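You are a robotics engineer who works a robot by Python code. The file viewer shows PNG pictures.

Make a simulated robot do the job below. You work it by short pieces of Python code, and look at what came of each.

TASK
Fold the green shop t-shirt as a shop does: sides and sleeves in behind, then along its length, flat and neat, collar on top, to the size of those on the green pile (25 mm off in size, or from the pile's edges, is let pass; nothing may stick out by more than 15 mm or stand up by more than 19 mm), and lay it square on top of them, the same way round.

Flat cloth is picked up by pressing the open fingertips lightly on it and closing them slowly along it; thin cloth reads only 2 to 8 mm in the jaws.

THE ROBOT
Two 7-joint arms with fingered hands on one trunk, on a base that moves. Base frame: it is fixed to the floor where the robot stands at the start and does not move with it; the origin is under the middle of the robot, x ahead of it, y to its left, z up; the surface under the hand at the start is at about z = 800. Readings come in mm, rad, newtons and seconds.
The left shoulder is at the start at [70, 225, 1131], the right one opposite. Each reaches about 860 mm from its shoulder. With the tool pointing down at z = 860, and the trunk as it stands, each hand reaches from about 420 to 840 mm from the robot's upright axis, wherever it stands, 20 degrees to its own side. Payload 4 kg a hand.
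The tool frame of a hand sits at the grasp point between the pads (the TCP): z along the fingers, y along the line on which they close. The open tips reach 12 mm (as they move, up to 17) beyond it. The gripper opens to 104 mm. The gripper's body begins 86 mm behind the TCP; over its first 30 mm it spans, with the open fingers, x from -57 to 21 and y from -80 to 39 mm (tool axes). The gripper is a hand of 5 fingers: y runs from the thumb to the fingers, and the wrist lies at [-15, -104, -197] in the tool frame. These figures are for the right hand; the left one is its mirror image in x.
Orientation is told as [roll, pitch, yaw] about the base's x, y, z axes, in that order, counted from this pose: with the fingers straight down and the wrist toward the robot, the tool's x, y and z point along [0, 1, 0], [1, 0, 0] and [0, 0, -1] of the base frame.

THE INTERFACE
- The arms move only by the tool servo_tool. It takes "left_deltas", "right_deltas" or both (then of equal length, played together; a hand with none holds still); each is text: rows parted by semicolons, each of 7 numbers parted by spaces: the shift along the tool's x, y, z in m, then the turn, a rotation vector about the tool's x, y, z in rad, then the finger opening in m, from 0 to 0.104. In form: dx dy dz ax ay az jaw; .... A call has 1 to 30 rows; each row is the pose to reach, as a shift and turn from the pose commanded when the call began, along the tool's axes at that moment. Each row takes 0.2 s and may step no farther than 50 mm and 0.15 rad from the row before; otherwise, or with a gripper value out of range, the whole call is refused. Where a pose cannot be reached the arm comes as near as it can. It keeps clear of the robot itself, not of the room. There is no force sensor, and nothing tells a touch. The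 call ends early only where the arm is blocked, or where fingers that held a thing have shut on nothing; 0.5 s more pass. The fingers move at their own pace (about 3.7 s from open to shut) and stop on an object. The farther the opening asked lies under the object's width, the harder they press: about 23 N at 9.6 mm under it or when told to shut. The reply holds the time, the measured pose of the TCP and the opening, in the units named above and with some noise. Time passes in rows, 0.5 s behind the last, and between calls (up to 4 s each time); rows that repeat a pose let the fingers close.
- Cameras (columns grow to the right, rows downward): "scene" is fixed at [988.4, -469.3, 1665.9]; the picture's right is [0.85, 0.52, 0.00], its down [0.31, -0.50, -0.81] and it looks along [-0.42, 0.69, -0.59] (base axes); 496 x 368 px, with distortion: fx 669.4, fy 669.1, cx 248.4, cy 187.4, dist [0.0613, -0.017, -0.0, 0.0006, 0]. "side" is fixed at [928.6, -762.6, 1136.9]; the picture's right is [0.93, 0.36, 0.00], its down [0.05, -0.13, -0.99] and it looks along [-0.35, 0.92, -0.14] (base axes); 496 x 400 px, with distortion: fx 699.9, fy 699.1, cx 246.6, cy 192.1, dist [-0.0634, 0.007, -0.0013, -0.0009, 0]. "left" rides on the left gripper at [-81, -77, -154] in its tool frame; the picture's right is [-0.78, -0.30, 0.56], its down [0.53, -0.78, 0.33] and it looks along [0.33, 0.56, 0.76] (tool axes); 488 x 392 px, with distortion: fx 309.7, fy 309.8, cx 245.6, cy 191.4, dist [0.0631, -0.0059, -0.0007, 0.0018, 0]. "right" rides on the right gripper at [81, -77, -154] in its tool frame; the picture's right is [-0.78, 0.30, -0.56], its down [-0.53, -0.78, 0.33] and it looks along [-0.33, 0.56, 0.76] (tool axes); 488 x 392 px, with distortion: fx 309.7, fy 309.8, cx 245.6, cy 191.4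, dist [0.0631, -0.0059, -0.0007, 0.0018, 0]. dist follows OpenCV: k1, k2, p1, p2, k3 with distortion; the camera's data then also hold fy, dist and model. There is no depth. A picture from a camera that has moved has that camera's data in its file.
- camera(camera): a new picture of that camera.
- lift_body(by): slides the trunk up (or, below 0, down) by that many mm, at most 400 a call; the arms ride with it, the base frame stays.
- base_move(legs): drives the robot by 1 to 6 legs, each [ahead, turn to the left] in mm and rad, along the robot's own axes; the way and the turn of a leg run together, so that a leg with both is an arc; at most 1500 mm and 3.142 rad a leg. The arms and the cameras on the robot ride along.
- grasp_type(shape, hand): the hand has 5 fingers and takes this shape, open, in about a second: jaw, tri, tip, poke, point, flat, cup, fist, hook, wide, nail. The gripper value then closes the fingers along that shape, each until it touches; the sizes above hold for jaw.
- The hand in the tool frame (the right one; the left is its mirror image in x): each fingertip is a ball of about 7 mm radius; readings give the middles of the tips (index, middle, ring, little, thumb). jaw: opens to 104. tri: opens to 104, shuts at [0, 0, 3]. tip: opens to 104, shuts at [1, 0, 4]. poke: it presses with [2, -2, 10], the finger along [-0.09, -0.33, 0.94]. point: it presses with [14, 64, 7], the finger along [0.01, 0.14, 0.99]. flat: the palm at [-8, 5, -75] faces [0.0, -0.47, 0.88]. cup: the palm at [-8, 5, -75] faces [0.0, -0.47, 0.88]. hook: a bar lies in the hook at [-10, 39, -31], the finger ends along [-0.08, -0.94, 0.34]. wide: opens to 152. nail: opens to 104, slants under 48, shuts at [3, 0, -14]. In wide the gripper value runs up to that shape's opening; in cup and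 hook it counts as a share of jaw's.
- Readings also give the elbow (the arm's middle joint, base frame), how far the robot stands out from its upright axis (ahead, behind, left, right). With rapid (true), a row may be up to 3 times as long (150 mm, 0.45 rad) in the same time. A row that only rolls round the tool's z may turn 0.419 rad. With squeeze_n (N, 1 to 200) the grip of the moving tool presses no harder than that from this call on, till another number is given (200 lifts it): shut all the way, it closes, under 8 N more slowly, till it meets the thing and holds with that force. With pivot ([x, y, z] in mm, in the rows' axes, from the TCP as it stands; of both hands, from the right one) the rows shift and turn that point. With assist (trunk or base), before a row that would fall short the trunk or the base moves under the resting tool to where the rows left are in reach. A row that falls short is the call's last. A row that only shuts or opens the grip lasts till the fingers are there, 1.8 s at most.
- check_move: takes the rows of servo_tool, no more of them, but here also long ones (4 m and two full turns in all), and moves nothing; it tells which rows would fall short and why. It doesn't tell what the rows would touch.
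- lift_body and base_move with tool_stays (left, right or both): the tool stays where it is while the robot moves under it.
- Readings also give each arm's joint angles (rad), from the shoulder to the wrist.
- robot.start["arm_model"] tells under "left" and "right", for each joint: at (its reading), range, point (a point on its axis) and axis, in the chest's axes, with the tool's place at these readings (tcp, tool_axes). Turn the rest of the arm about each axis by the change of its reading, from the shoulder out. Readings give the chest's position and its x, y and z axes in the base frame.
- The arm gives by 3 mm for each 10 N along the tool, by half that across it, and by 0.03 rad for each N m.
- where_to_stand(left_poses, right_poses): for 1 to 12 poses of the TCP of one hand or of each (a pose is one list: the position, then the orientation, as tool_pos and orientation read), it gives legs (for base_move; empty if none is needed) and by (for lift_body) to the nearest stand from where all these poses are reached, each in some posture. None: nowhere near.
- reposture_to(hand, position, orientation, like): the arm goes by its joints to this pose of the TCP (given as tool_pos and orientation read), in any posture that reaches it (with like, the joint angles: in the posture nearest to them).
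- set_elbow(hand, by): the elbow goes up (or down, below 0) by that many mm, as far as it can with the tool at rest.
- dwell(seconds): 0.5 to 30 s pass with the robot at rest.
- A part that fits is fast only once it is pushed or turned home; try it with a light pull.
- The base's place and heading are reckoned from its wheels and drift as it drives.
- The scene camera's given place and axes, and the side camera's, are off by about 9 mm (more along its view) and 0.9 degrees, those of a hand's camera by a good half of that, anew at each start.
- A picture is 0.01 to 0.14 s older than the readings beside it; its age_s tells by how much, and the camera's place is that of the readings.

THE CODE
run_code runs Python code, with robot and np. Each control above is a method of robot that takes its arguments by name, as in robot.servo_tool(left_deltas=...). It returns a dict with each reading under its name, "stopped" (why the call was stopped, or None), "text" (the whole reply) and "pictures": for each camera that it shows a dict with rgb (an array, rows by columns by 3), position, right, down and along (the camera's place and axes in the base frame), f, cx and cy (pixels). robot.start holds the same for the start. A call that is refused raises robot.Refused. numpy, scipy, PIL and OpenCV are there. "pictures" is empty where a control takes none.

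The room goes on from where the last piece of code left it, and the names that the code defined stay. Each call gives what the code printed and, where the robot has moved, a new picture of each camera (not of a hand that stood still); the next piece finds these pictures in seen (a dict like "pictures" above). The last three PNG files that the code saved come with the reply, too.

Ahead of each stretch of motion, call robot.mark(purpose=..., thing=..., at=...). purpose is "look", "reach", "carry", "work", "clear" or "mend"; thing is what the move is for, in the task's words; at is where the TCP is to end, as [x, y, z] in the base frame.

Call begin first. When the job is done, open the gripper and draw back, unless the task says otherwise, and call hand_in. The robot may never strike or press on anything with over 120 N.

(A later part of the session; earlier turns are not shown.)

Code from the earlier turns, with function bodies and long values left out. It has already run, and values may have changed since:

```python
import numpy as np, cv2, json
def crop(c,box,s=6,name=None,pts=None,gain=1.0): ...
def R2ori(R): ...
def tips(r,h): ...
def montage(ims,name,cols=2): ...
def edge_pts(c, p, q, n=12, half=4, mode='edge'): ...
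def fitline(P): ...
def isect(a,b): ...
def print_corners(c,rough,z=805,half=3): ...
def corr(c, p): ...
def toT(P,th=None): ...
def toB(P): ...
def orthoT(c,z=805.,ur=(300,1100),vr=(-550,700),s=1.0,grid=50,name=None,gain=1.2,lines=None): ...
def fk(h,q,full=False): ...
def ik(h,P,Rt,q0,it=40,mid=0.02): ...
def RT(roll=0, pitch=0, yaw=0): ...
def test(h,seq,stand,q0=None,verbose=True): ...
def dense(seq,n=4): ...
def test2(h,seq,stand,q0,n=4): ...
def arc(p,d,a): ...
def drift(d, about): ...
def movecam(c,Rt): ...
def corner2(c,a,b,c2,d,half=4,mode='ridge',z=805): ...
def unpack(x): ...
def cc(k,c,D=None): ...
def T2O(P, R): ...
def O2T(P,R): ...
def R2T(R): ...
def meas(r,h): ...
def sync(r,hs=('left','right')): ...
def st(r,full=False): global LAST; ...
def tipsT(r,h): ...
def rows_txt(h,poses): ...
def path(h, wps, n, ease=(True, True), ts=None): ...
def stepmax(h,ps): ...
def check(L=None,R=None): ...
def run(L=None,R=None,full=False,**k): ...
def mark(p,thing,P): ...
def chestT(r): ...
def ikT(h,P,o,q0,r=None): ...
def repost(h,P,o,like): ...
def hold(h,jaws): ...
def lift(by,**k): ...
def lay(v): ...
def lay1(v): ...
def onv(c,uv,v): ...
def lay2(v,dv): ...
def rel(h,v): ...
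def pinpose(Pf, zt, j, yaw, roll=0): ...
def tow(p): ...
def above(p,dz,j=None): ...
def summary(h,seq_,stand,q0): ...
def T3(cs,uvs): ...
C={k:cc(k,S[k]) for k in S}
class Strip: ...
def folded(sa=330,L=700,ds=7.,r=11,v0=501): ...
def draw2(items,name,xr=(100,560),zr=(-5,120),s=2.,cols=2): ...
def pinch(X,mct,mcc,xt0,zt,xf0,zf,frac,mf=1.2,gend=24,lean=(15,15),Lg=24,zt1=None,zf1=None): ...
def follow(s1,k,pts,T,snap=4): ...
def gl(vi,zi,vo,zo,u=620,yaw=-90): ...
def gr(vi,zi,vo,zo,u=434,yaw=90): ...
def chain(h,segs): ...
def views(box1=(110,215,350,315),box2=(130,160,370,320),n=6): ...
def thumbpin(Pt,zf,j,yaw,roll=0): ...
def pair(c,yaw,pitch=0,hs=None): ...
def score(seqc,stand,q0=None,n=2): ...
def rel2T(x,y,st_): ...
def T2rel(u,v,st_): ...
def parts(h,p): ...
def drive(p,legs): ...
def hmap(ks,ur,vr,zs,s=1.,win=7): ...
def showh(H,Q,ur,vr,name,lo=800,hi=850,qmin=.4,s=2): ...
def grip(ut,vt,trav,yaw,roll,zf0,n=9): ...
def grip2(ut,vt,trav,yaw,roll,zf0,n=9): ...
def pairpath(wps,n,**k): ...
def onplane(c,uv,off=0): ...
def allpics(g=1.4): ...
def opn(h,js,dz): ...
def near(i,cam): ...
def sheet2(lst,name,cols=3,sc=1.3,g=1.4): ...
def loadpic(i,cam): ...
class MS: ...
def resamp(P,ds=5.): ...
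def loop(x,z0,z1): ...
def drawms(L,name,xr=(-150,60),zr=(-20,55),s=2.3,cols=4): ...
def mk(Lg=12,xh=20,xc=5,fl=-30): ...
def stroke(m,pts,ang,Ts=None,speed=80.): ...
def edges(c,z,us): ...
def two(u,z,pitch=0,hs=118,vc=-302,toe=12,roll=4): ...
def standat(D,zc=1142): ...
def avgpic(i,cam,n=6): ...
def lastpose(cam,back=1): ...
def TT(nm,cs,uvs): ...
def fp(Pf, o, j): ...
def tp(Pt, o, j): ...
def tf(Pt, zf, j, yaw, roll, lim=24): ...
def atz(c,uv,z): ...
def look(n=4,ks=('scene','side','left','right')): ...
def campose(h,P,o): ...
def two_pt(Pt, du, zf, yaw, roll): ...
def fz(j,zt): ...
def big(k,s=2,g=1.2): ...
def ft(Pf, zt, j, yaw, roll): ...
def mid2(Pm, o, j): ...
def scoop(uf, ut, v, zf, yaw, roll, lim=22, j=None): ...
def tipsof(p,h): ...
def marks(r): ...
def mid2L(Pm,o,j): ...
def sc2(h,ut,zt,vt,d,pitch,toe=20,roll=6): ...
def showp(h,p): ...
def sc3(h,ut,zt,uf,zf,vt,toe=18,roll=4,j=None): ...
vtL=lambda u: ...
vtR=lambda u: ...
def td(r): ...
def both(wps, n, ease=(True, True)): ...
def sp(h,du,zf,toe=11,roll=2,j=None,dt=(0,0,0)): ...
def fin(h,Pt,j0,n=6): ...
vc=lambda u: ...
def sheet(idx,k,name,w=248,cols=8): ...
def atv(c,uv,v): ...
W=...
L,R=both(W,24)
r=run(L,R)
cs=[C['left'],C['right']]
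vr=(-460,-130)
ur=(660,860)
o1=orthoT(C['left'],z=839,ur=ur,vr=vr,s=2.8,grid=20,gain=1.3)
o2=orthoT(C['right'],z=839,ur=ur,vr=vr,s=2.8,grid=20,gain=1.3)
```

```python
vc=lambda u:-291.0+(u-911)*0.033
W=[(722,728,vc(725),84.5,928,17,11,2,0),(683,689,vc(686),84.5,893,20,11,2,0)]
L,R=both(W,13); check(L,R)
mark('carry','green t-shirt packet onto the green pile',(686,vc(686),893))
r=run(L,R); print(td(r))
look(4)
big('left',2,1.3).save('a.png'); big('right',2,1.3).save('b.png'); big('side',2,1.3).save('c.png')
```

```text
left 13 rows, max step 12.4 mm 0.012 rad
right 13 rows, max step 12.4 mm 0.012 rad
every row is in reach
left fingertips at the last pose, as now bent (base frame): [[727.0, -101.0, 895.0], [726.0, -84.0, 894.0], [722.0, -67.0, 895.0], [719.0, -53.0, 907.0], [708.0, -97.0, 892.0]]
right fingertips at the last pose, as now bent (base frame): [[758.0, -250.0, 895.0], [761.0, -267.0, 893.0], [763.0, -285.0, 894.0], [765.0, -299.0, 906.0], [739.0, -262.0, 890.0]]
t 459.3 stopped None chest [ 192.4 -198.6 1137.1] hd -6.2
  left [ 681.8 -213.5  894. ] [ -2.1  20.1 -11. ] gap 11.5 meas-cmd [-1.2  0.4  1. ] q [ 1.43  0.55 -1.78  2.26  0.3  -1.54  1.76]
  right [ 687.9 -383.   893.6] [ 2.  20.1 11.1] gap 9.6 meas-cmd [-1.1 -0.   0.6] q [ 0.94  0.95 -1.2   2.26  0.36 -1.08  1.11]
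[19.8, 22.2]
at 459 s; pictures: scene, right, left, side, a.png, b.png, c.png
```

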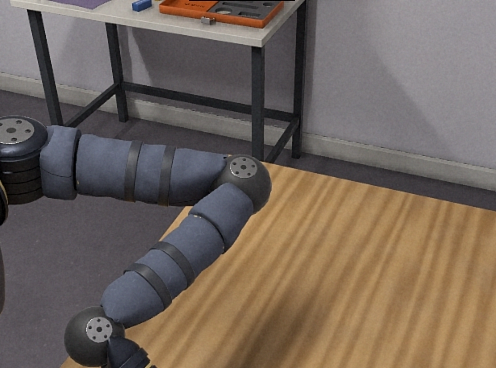

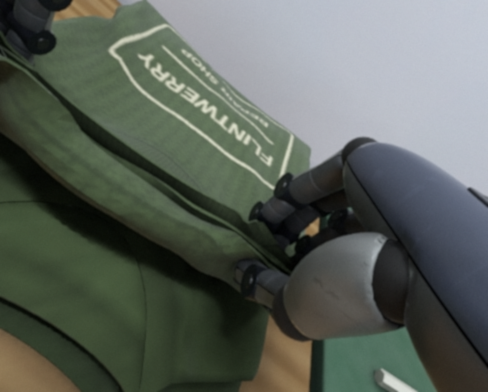

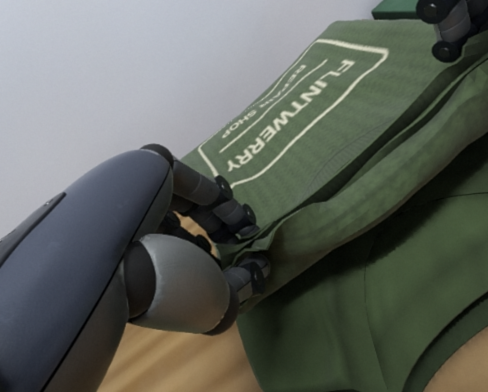

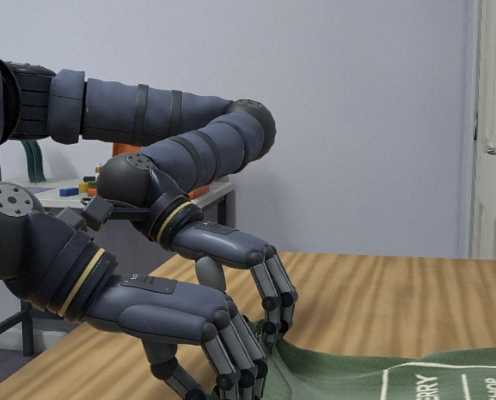

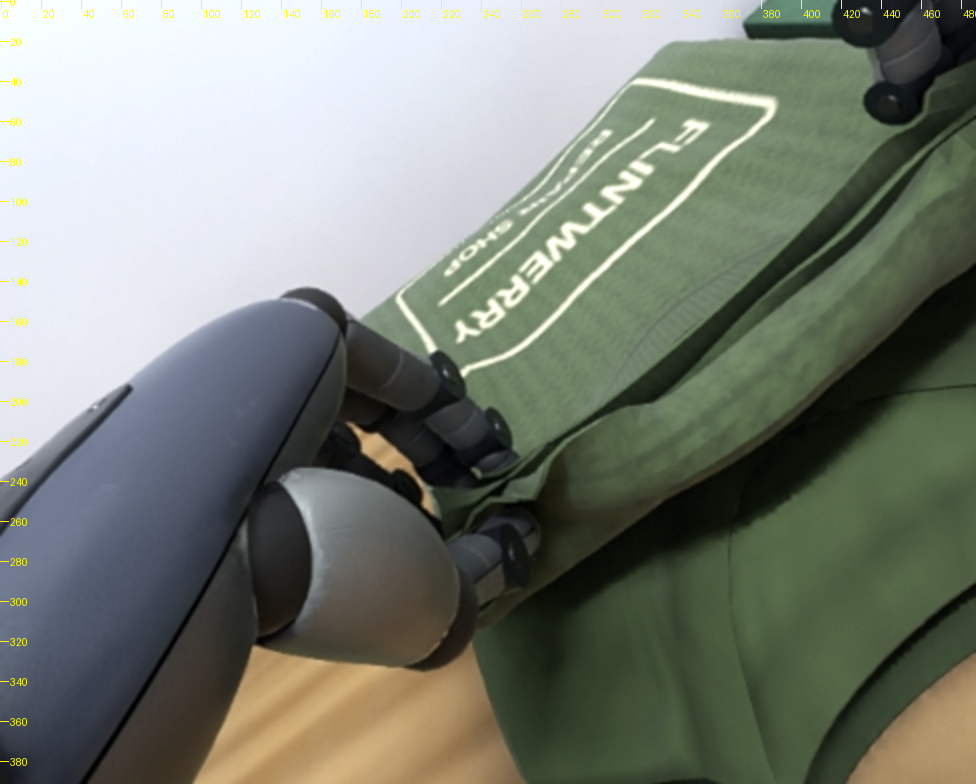

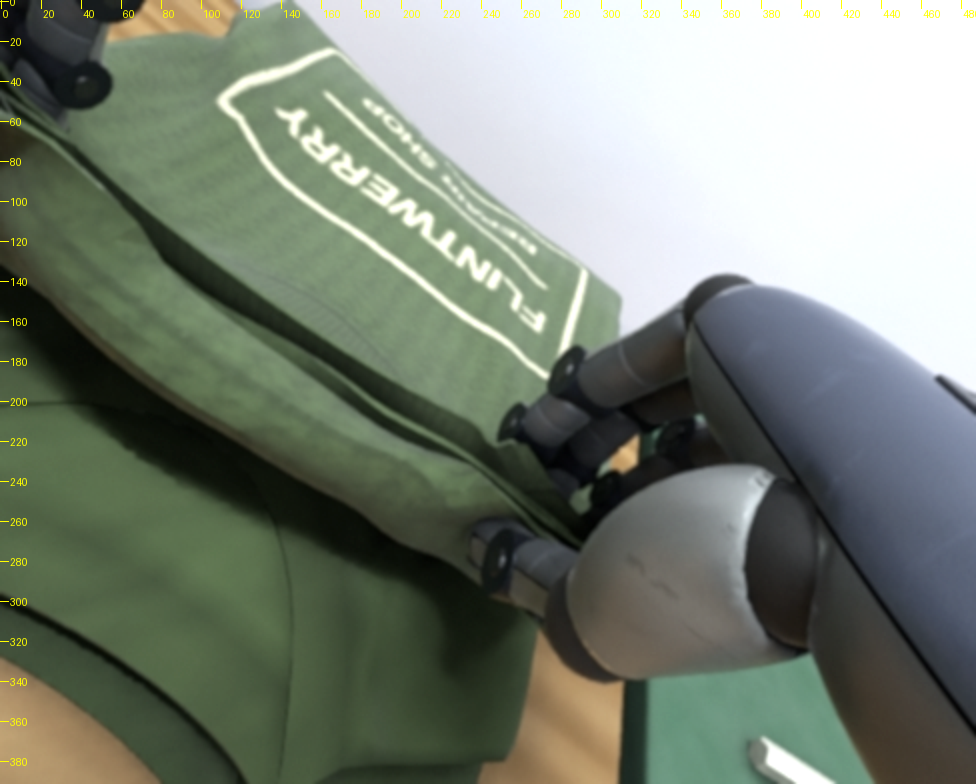

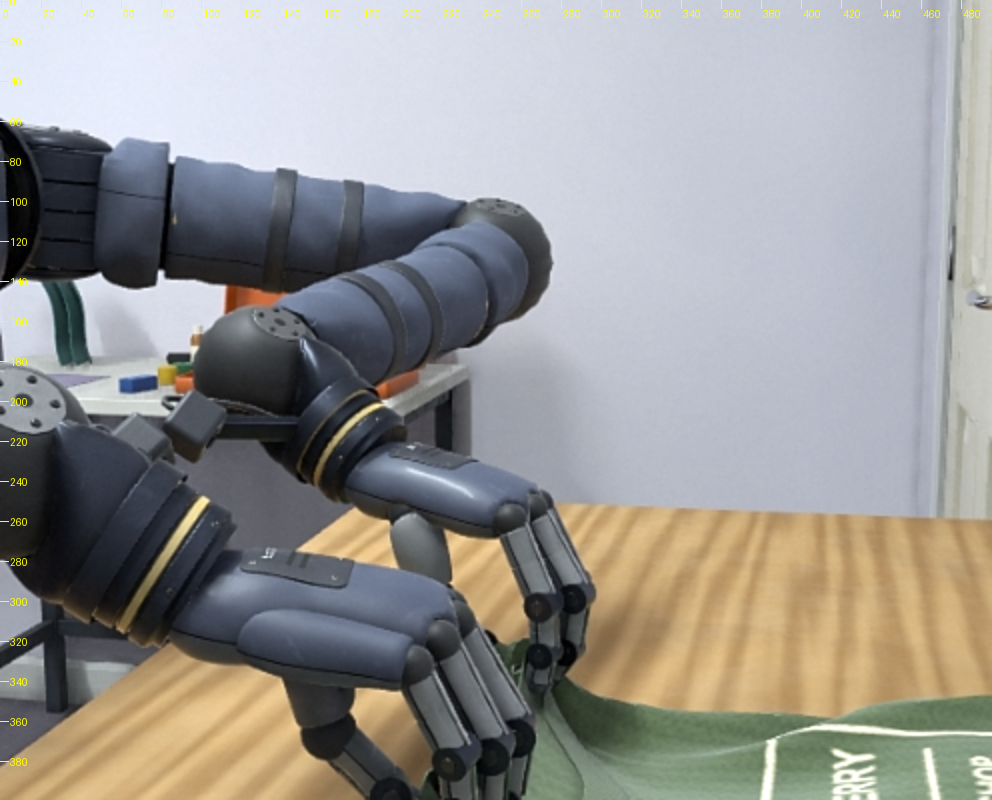

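```python
cs=[C['left'],C['right']]
TT('line L',cs,[(220,152),(163,46)])
TT('line R',cs,[(326,60),(272,144)])
TT('far L',cs,[(199,147),(166,25)])
TT('far R',cs,[(317,41),(292,134)])
TT('near R',cs,[(387,51),(278,191)])
ur=(680,1040); vr=(-460,-130)
o1=orthoT(C['left'],z=868,ur=ur,vr=vr,s=2.8,grid=20,gain=1.3);o2=orthoT(C['right'],z=868,ur=ur,vr=vr,s=2.8,grid=20,gain=1.3)
montage([o1,o2],'a.png')
H,Q=hmap(('left','right'),ur,vr,np.arange(836,910,1.5),win=6)
showh(H,Q,ur,vr,'c.png',lo=840,hi=890,qmin=.45,s=3)
ur=(580,760)
o1=orthoT(C['left'],z=837,ur=ur,vr=vr,s=2.8,grid=20,gain=1.3);o2=orthoT(C['right'],z=837,ur=ur,vr=vr,s=2.8,grid=20,gain=1.3)
montage([o1,o2],'b.png')
```

```text
line L [ 889.9 -214.2  869.7] [[-0.4, -0.5], [-0.5, 0.5]]
line R [ 889.  -370.6  869.1] [[0.0, 0.0], [0.0, -0.0]]
far L [ 933.5 -192.   874.3] [[0.2, 0.2], [0.2, -0.3]]
far R [ 935.2 -386.3  876.2] [[-0.4, -0.8], [-0.6, 0.6]]
near R [ 819.1 -398.   866.4] [[0.5, 0.6], [0.5, -0.5]]
at 459 s; pictures: a.png, c.png, b.png
```

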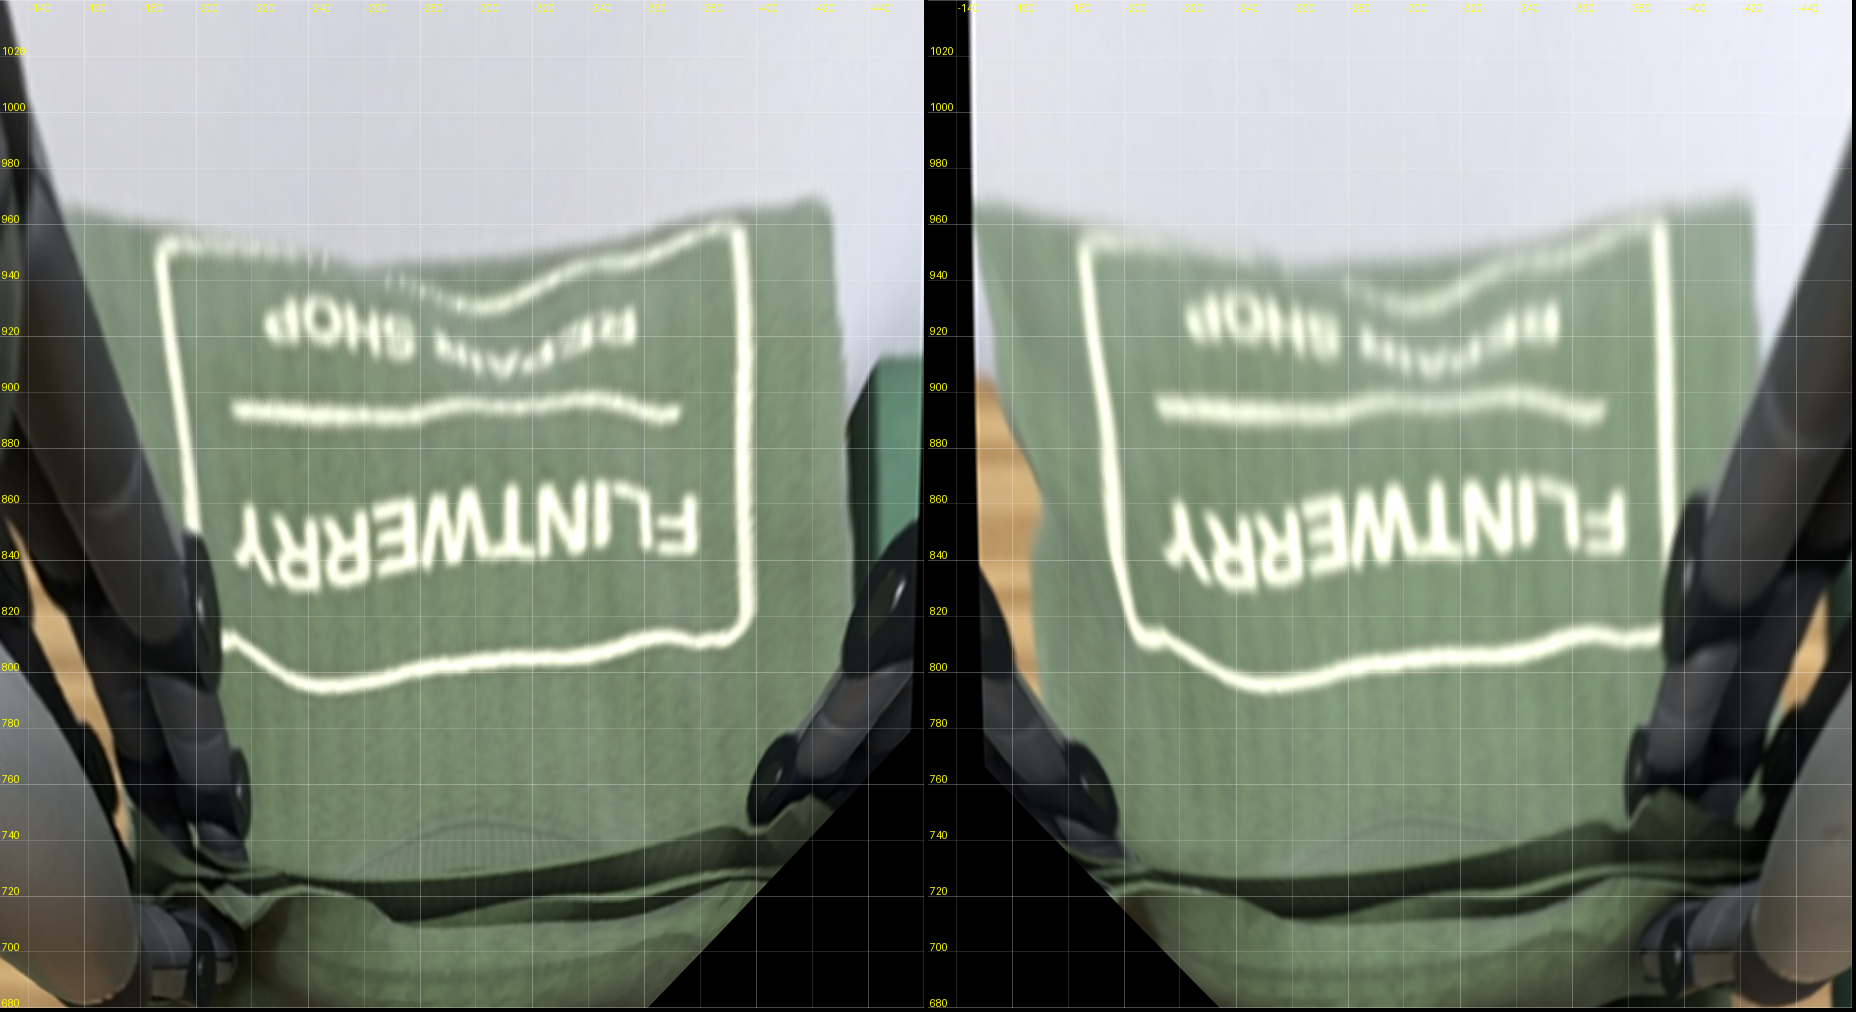

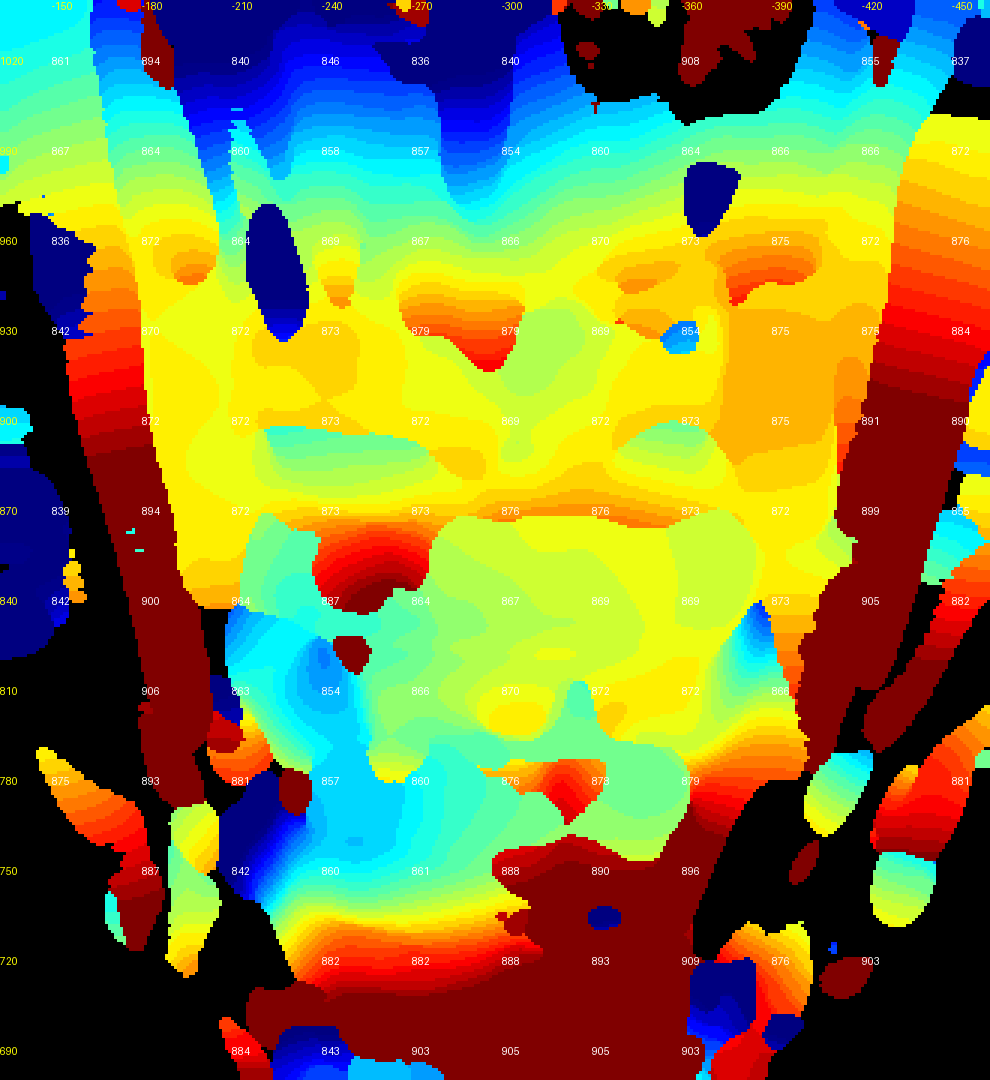

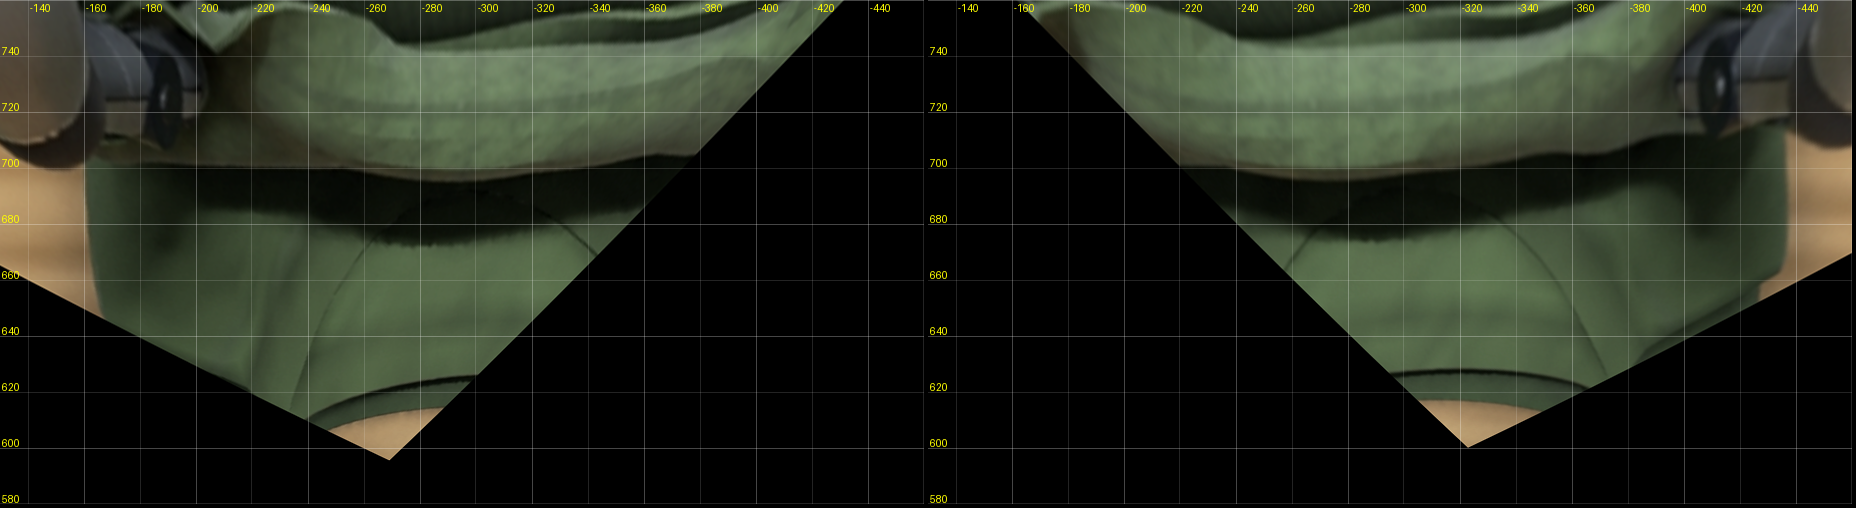

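```python
W=[(675.5,681.5,-296.8,84.5,876,20,11,2,0),(672,678,-296,84.5,861,18,11,2,0)]
L,R=both(W,7); 
for h,p in(('left',L[-1]),('right',R[-1])): print(h,(p[0]+np.asarray(r[h+'_fingertips'])@p[1].T).round(1))
mark('carry','green t-shirt packet onto the green pile',(675,-296,861))
r=run(L,R); print(td(r))
for h in('left','right'): print(h,tipsT(r,h).round(1))
look(4)
big('left',2,1.4).save('a.png'); big('right',2,1.4).save('b.png'); big('side',2,1.3).save('c.png')
```

```text
left [[ 684.6 -219.7  861.5]
 [ 687.3 -203.7  860.6]
 [ 686.8 -185.9  861.6]
 [ 686.1 -171.1  874.2]
 [ 666.4 -212.3  859.4]]
right [[ 690.6 -371.5  861.1]
 [ 692.1 -388.8  860.6]
 [ 689.9 -407.2  861.3]
 [ 690.4 -421.4  872.8]
 [ 670.3 -379.9  857.7]]
t 461.3 stopped None chest [ 192.3 -198.5 1137.6] hd -6.2
  left [ 671.  -210.8  863.3] [ -1.9  18.1 -11.1] gap 11.5 meas-cmd [-1.   0.7  2.3] q [ 1.36  0.55 -1.81  2.25  0.25 -1.54  1.78]
  right [ 677.1 -380.   862. ] [ 2.1 18.3 11.3] gap 9.6 meas-cmd [-0.9  0.5  1. ] q [ 0.89  0.95 -1.25  2.25  0.29 -1.05  1.14]
[19.8, 22.2]
left [[ 683.6 -219.   863.8]
 [ 687.7 -202.5  863.3]
 [ 685.8 -185.3  864. ]
 [ 685.1 -170.4  876.6]
 [ 665.4 -211.7  861.7]]
right [[ 689.6 -370.9  862.2]
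 [ 691.2 -388.3  861.6]
 [ 689.2 -406.6  862.2]
 [ 689.7 -420.8  873.8]
 [ 669.4 -379.5  858.7]]
at 461 s; pictures: scene, right, left, side, a.png, b.png, c.png
```

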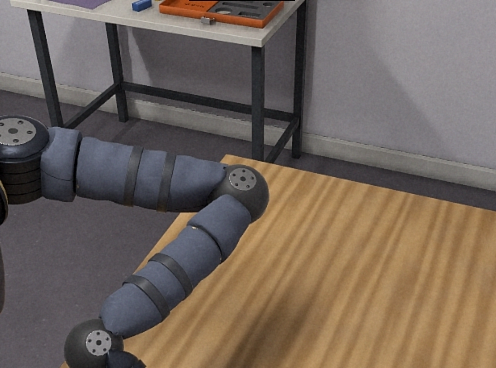

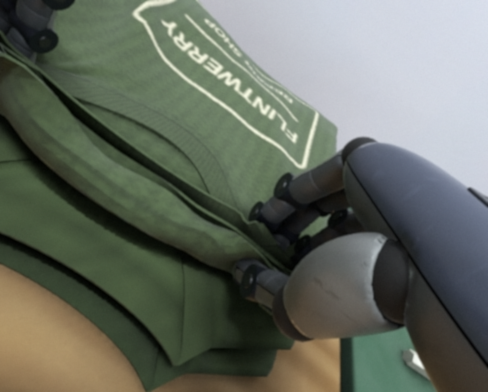

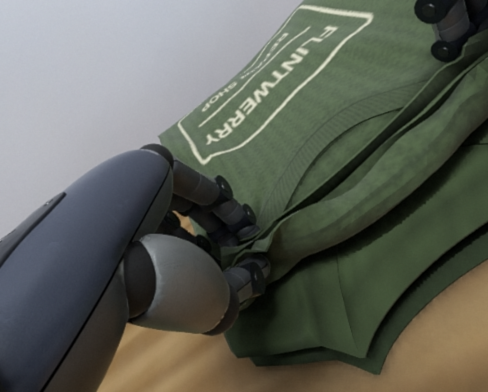

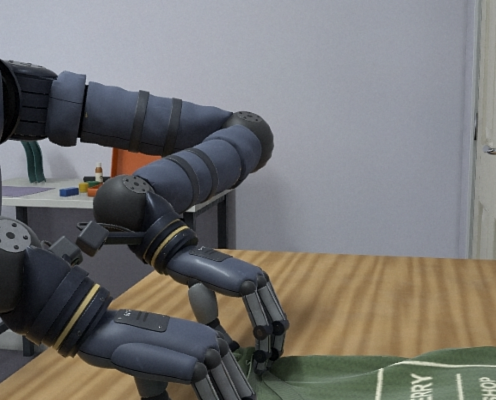

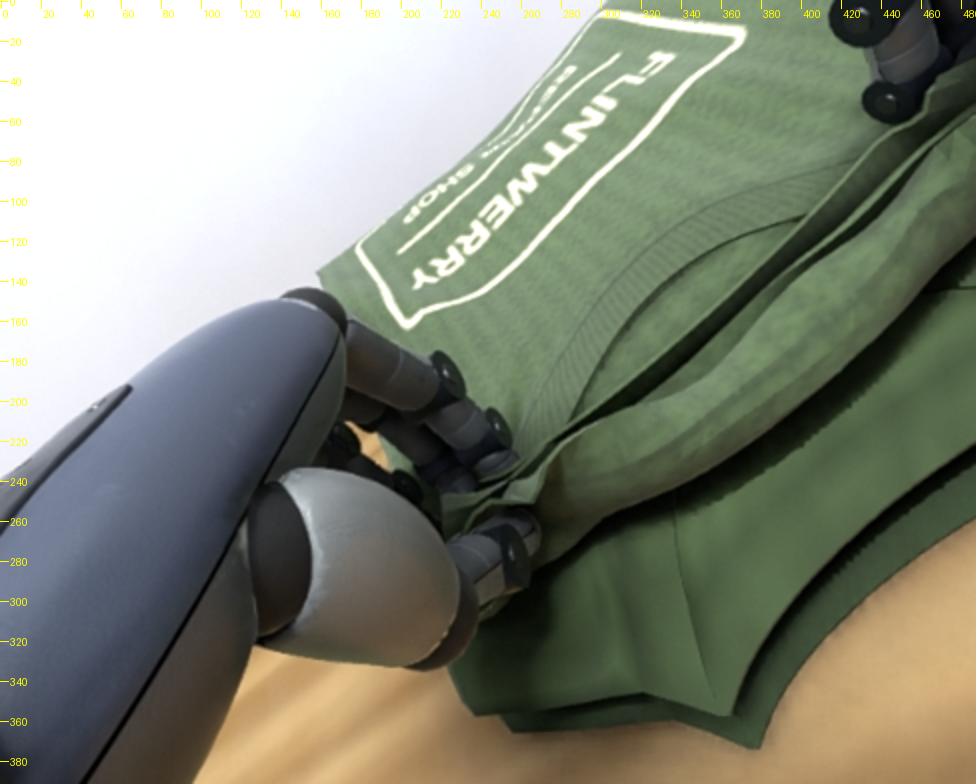

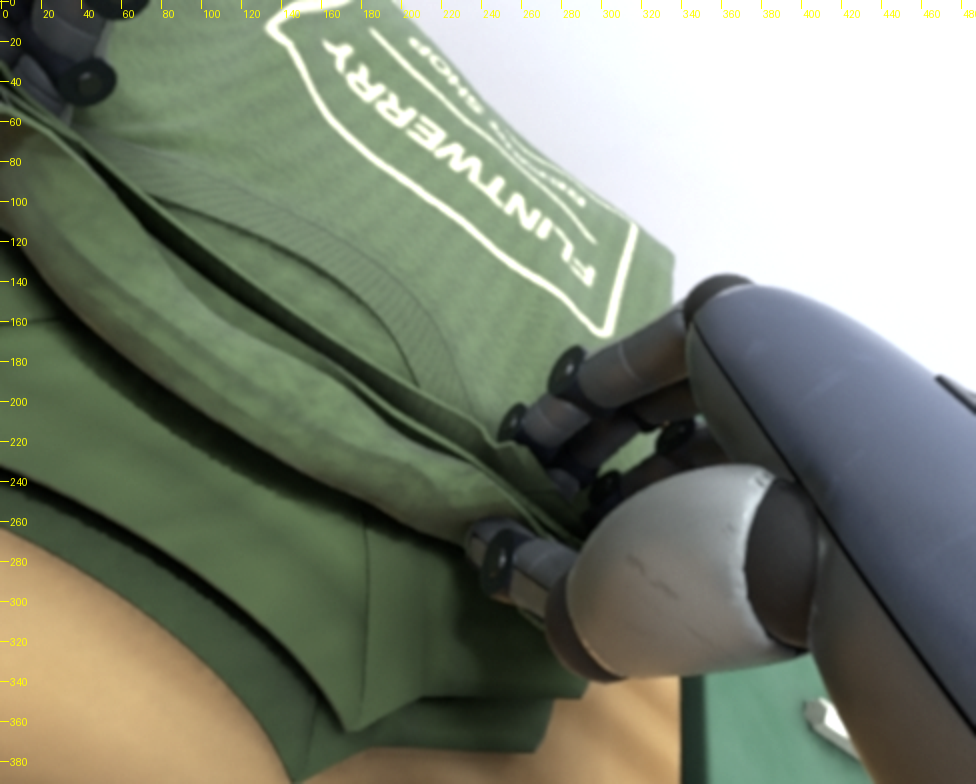

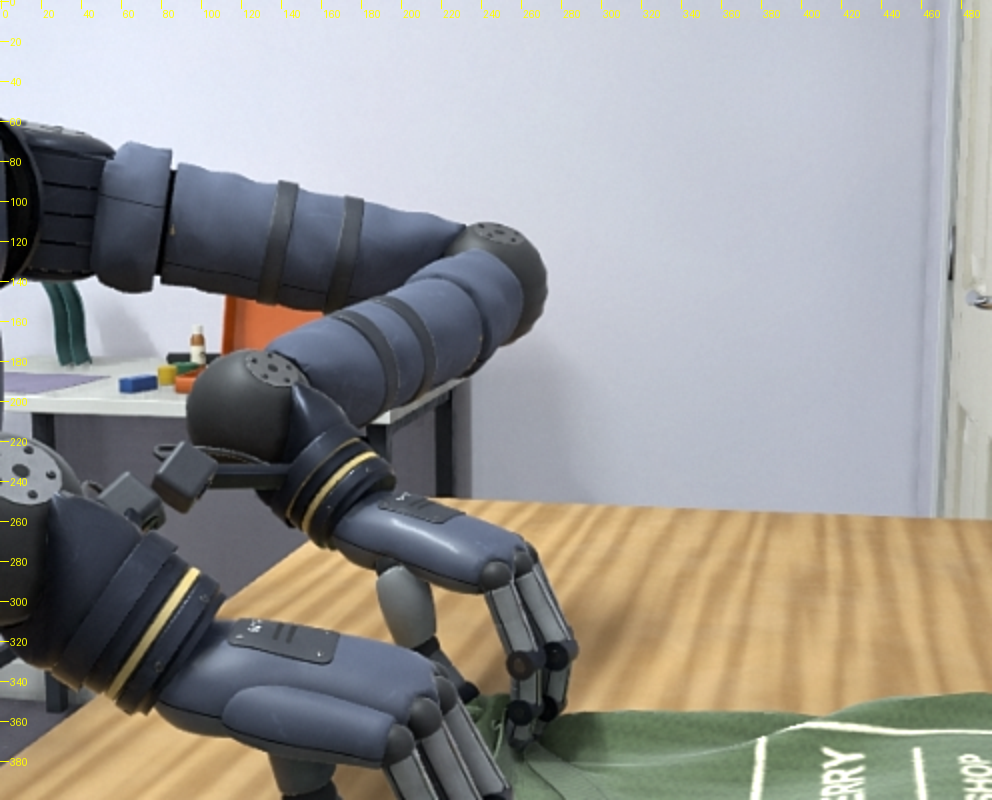

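```python
print('pile top neck L',atz(C['left'],(365,357),837).round(1),'R',atz(C['right'],(176,365),837).round(1))
print('pile top shoulder L',atz(C['left'],(238,357),837).round(1),'R',atz(C['right'],(291,349),837).round(1))
PfL=np.array([686.5,-211.3,859.5]); PfR=np.array([691.5,-380,859.5])
def rel(h,Pf):
    s=1 if h=='right' else -1; out=[]
    js=[8,13.5,19,24.5,30,35.5,41,46]; ps=[15,11,7,3,-1,-4,-6.5,-8]; dz=[1.5,1,.5,0,0,0,0,0]
    for j,p,z in zip(js,ps,dz):
        R_=RT(s*2,p,s*11); je=max(j,11)
        P=Pf+[0,0,z]-R_@[-2.5*s,je/2+7.5,4.0]
        out.append((P,R_,float(j)))
    return out
L=rel('left',PfL); R=rel('right',PfR)
showp('left',L[0]); showp('left',L[-1]); showp('right',R[0]); showp('right',R[-1]); check(L,R)
mark('work','green t-shirt, lay the collar end flat',(660,-296,860))
r=run(L,R)
for h in('left','right'): print(h,tipsT(r,h).round(1))
look(4)
big('left',2,1.4).save('a.png'); big('right',2,1.4).save('b.png'); big('side',2,1.3).save('c.png')
```

```text
pile top neck L [ 606. -234.  837.] R [ 618. -373.  837.]
pile top shoulder L [ 643. -170.  837.] R [ 663. -435.  837.]
left [ 672.7 -211.   861.6] 8.0 idx [ 683.3 -219.3  861.1] mid [ 686.7 -202.7  860.5] th [ 662.5 -209.1  855.9]
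left [ 657.  -208.   867.8] 46.0 idx [ 684.9 -219.6  860. ] mid [ 688.1 -203.   859.4] th [ 626.9 -202.2  869.3]
right [ 677.7 -380.3  861.6] 8.0 idx [ 688.3 -372.   861.1] mid [ 691.7 -388.6  860.5] th [ 667.5 -382.2  855.9]
right [ 662.  -383.3  867.8] 46.0 idx [ 689.9 -371.7  860. ] mid [ 693.1 -388.3  859.4] th [ 631.9 -389.1  869.3]
left 8 rows, max step 2.9 mm 0.070 rad
right 8 rows, max step 2.9 mm 0.070 rad
every row is in reach
left fingertips at the last pose, as now bent (base frame): [[699.0, -100.0, 863.0], [699.0, -83.0, 862.0], [695.0, -65.0, 865.0], [698.0, -51.0, 877.0], [681.0, -95.0, 869.0]]
right fingertips at the last pose, as now bent (base frame): [[730.0, -255.0, 863.0], [733.0, -272.0, 863.0], [736.0, -290.0, 866.0], [743.0, -302.0, 878.0], [712.0, -267.0, 869.0]]
t 464.0 stopped None chest [ 192.3 -198.6 1136.5] hd -6.2
  left [ 656.3 -207.4  868.5] [ -2.1  -7.7 -11. ] gap 46.2 meas-cmd [-0.7  0.5  0.7] q [ 1.47  0.55 -1.66  2.09  0.91 -1.43  1.54]
  right [ 660.6 -383.7  868.5] [ 2.  -7.9 10.9] gap 43.3 meas-cmd [-1.3 -0.4  0.7] q [ 1.14  0.82 -1.26  2.08  0.93 -1.36  0.92]
left [[ 683.3 -218.4  861.2]
 [ 687.7 -202.9  859.9]
 [ 690.8 -185.3  863.6]
 [ 697.5 -171.5  874.5]
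 [ 625.3 -201.3  869.6]]
right [[ 688.1 -372.   860.5]
 [ 691.8 -389.2  861.1]
 [ 695.4 -405.6  863.4]
 [ 702.9 -420.1  873.6]
 [ 630.8 -389.3  869.5]]
at 464 s; pictures: scene, right, left, side, a.png, b.png, c.png
```

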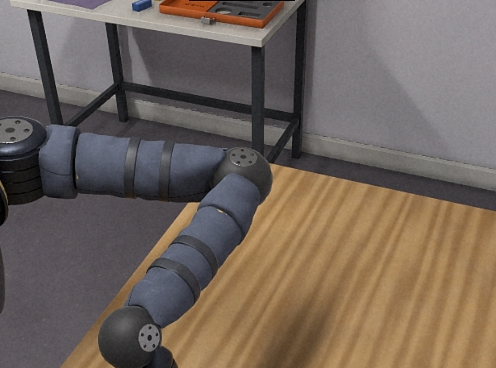

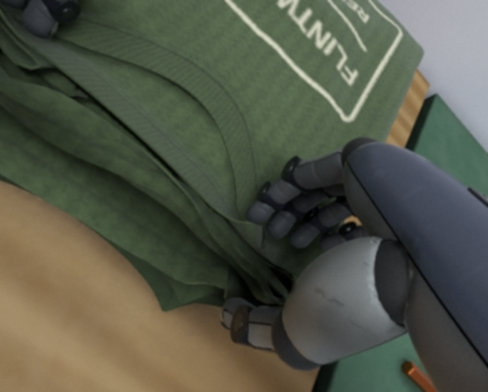

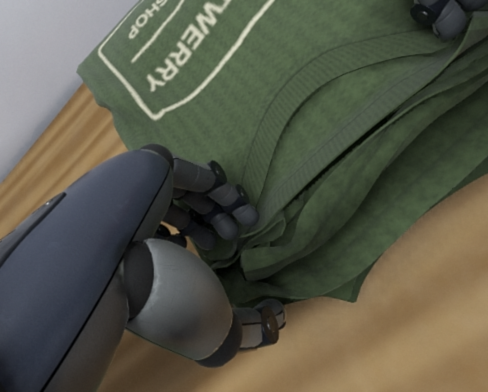

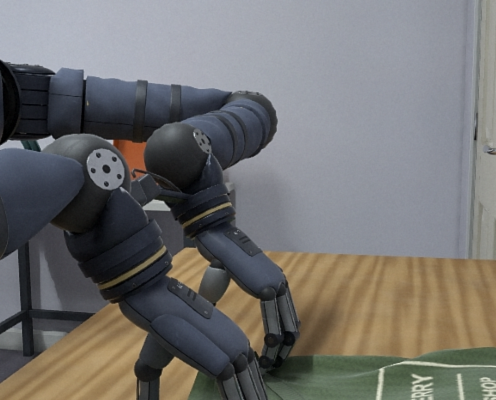

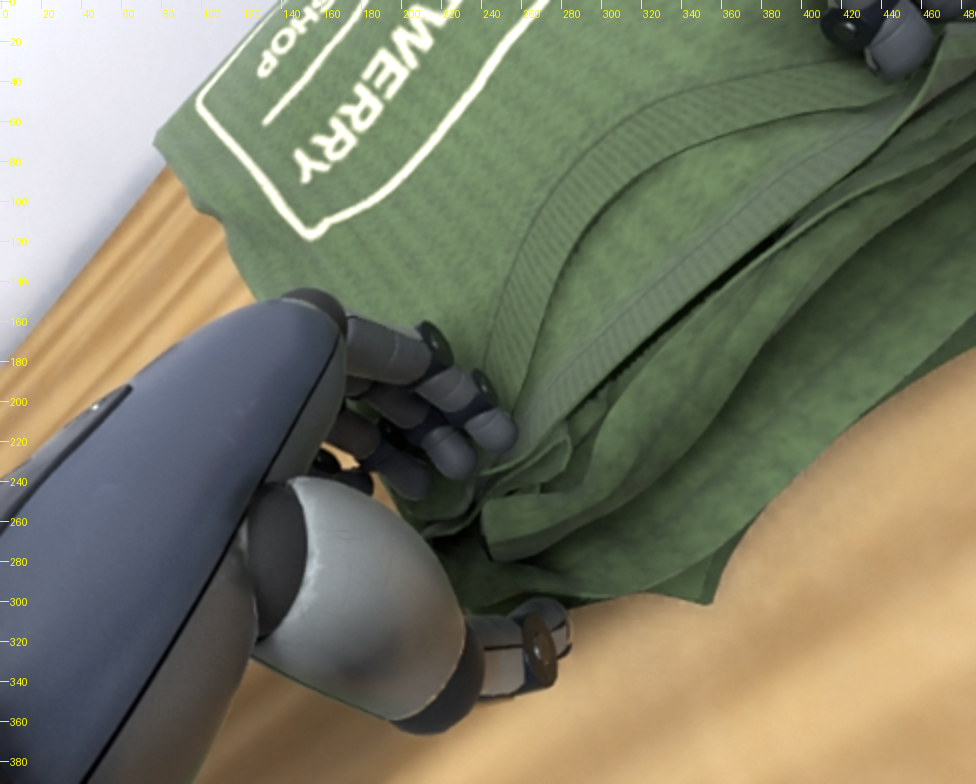

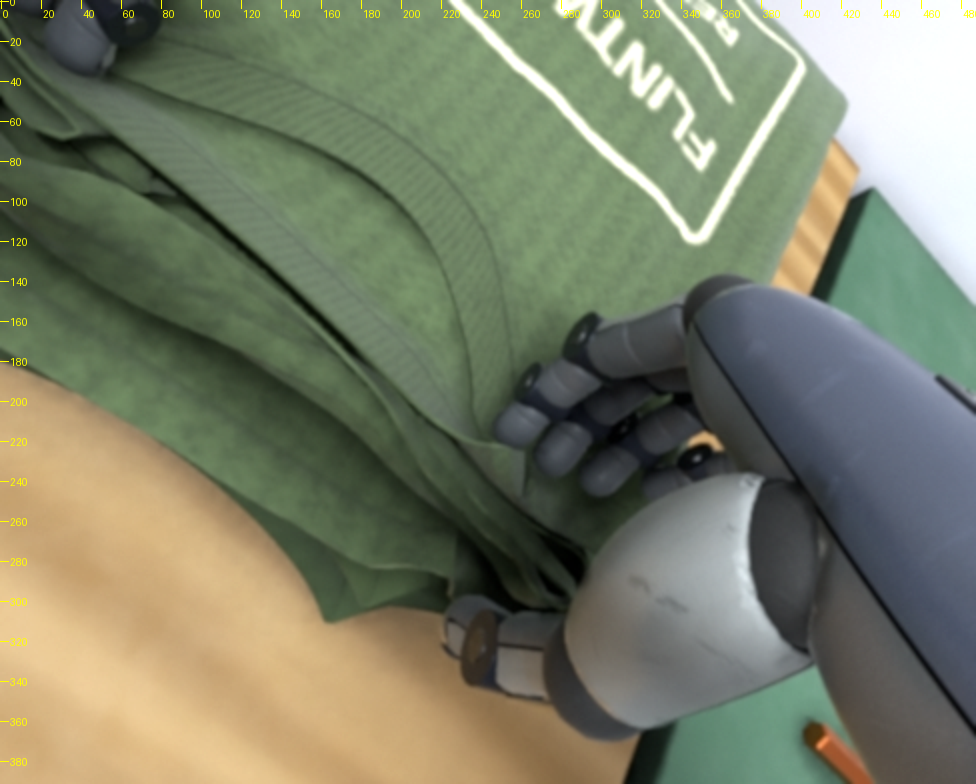

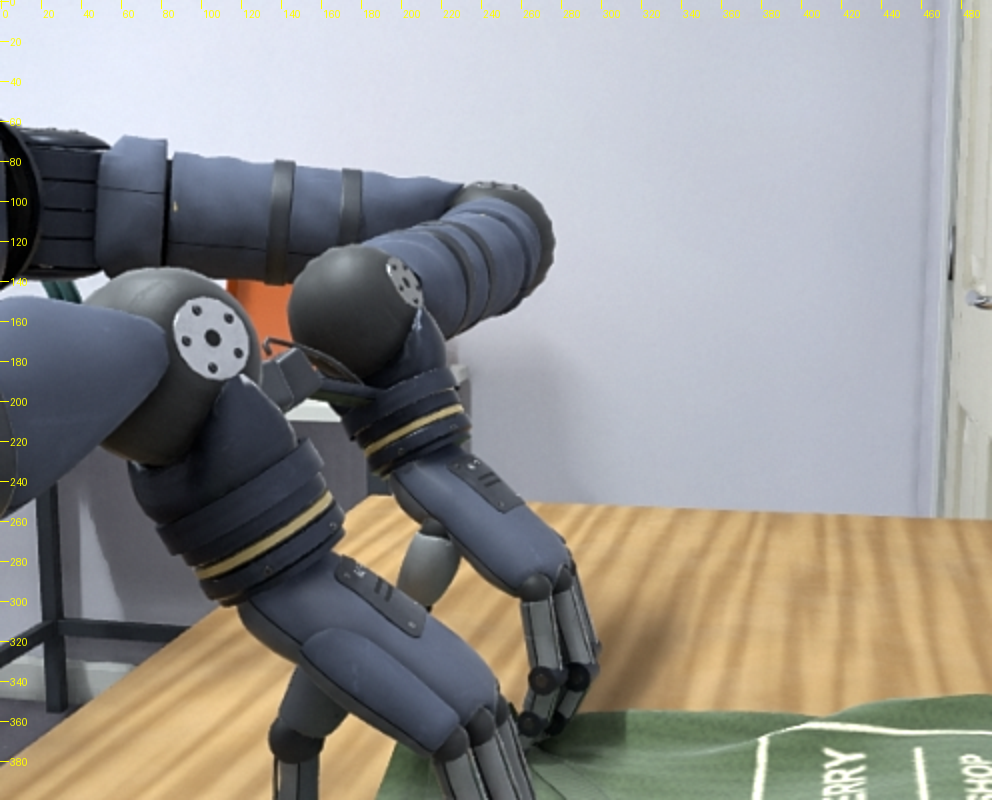

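```python
cs=[C['left'],C['right']]
C18=dict(C)
ur=(590,800); vr=(-450,-150)
o1=orthoT(C['left'],z=852,ur=ur,vr=vr,s=4.5,grid=20,gain=1.9);o2=orthoT(C['right'],z=852,ur=ur,vr=vr,s=4.5,grid=20,gain=1.9)
montage([o1,o2],'a.png',cols=1)
crop(C['left'],(180,170,340,320),6,'b.png',gain=2.2); crop(C['right'],(170,170,330,320),6,'c.png',gain=2.2)
TT('neckR tip',cs,[(473,13),(262,226)])
TT('flapL corner',cs,[(283,233),(35,69)])
```

```text
neckR tip [ 680.9 -378.1  866.4] [[-0.5, -0.5], [-0.4, 0.4]]
flapL corner [ 670.6 -225.7  837.4] [[-2.2, -3.0], [-3.9, 2.7]]
at 464 s; pictures: a.png, b.png, c.png
```

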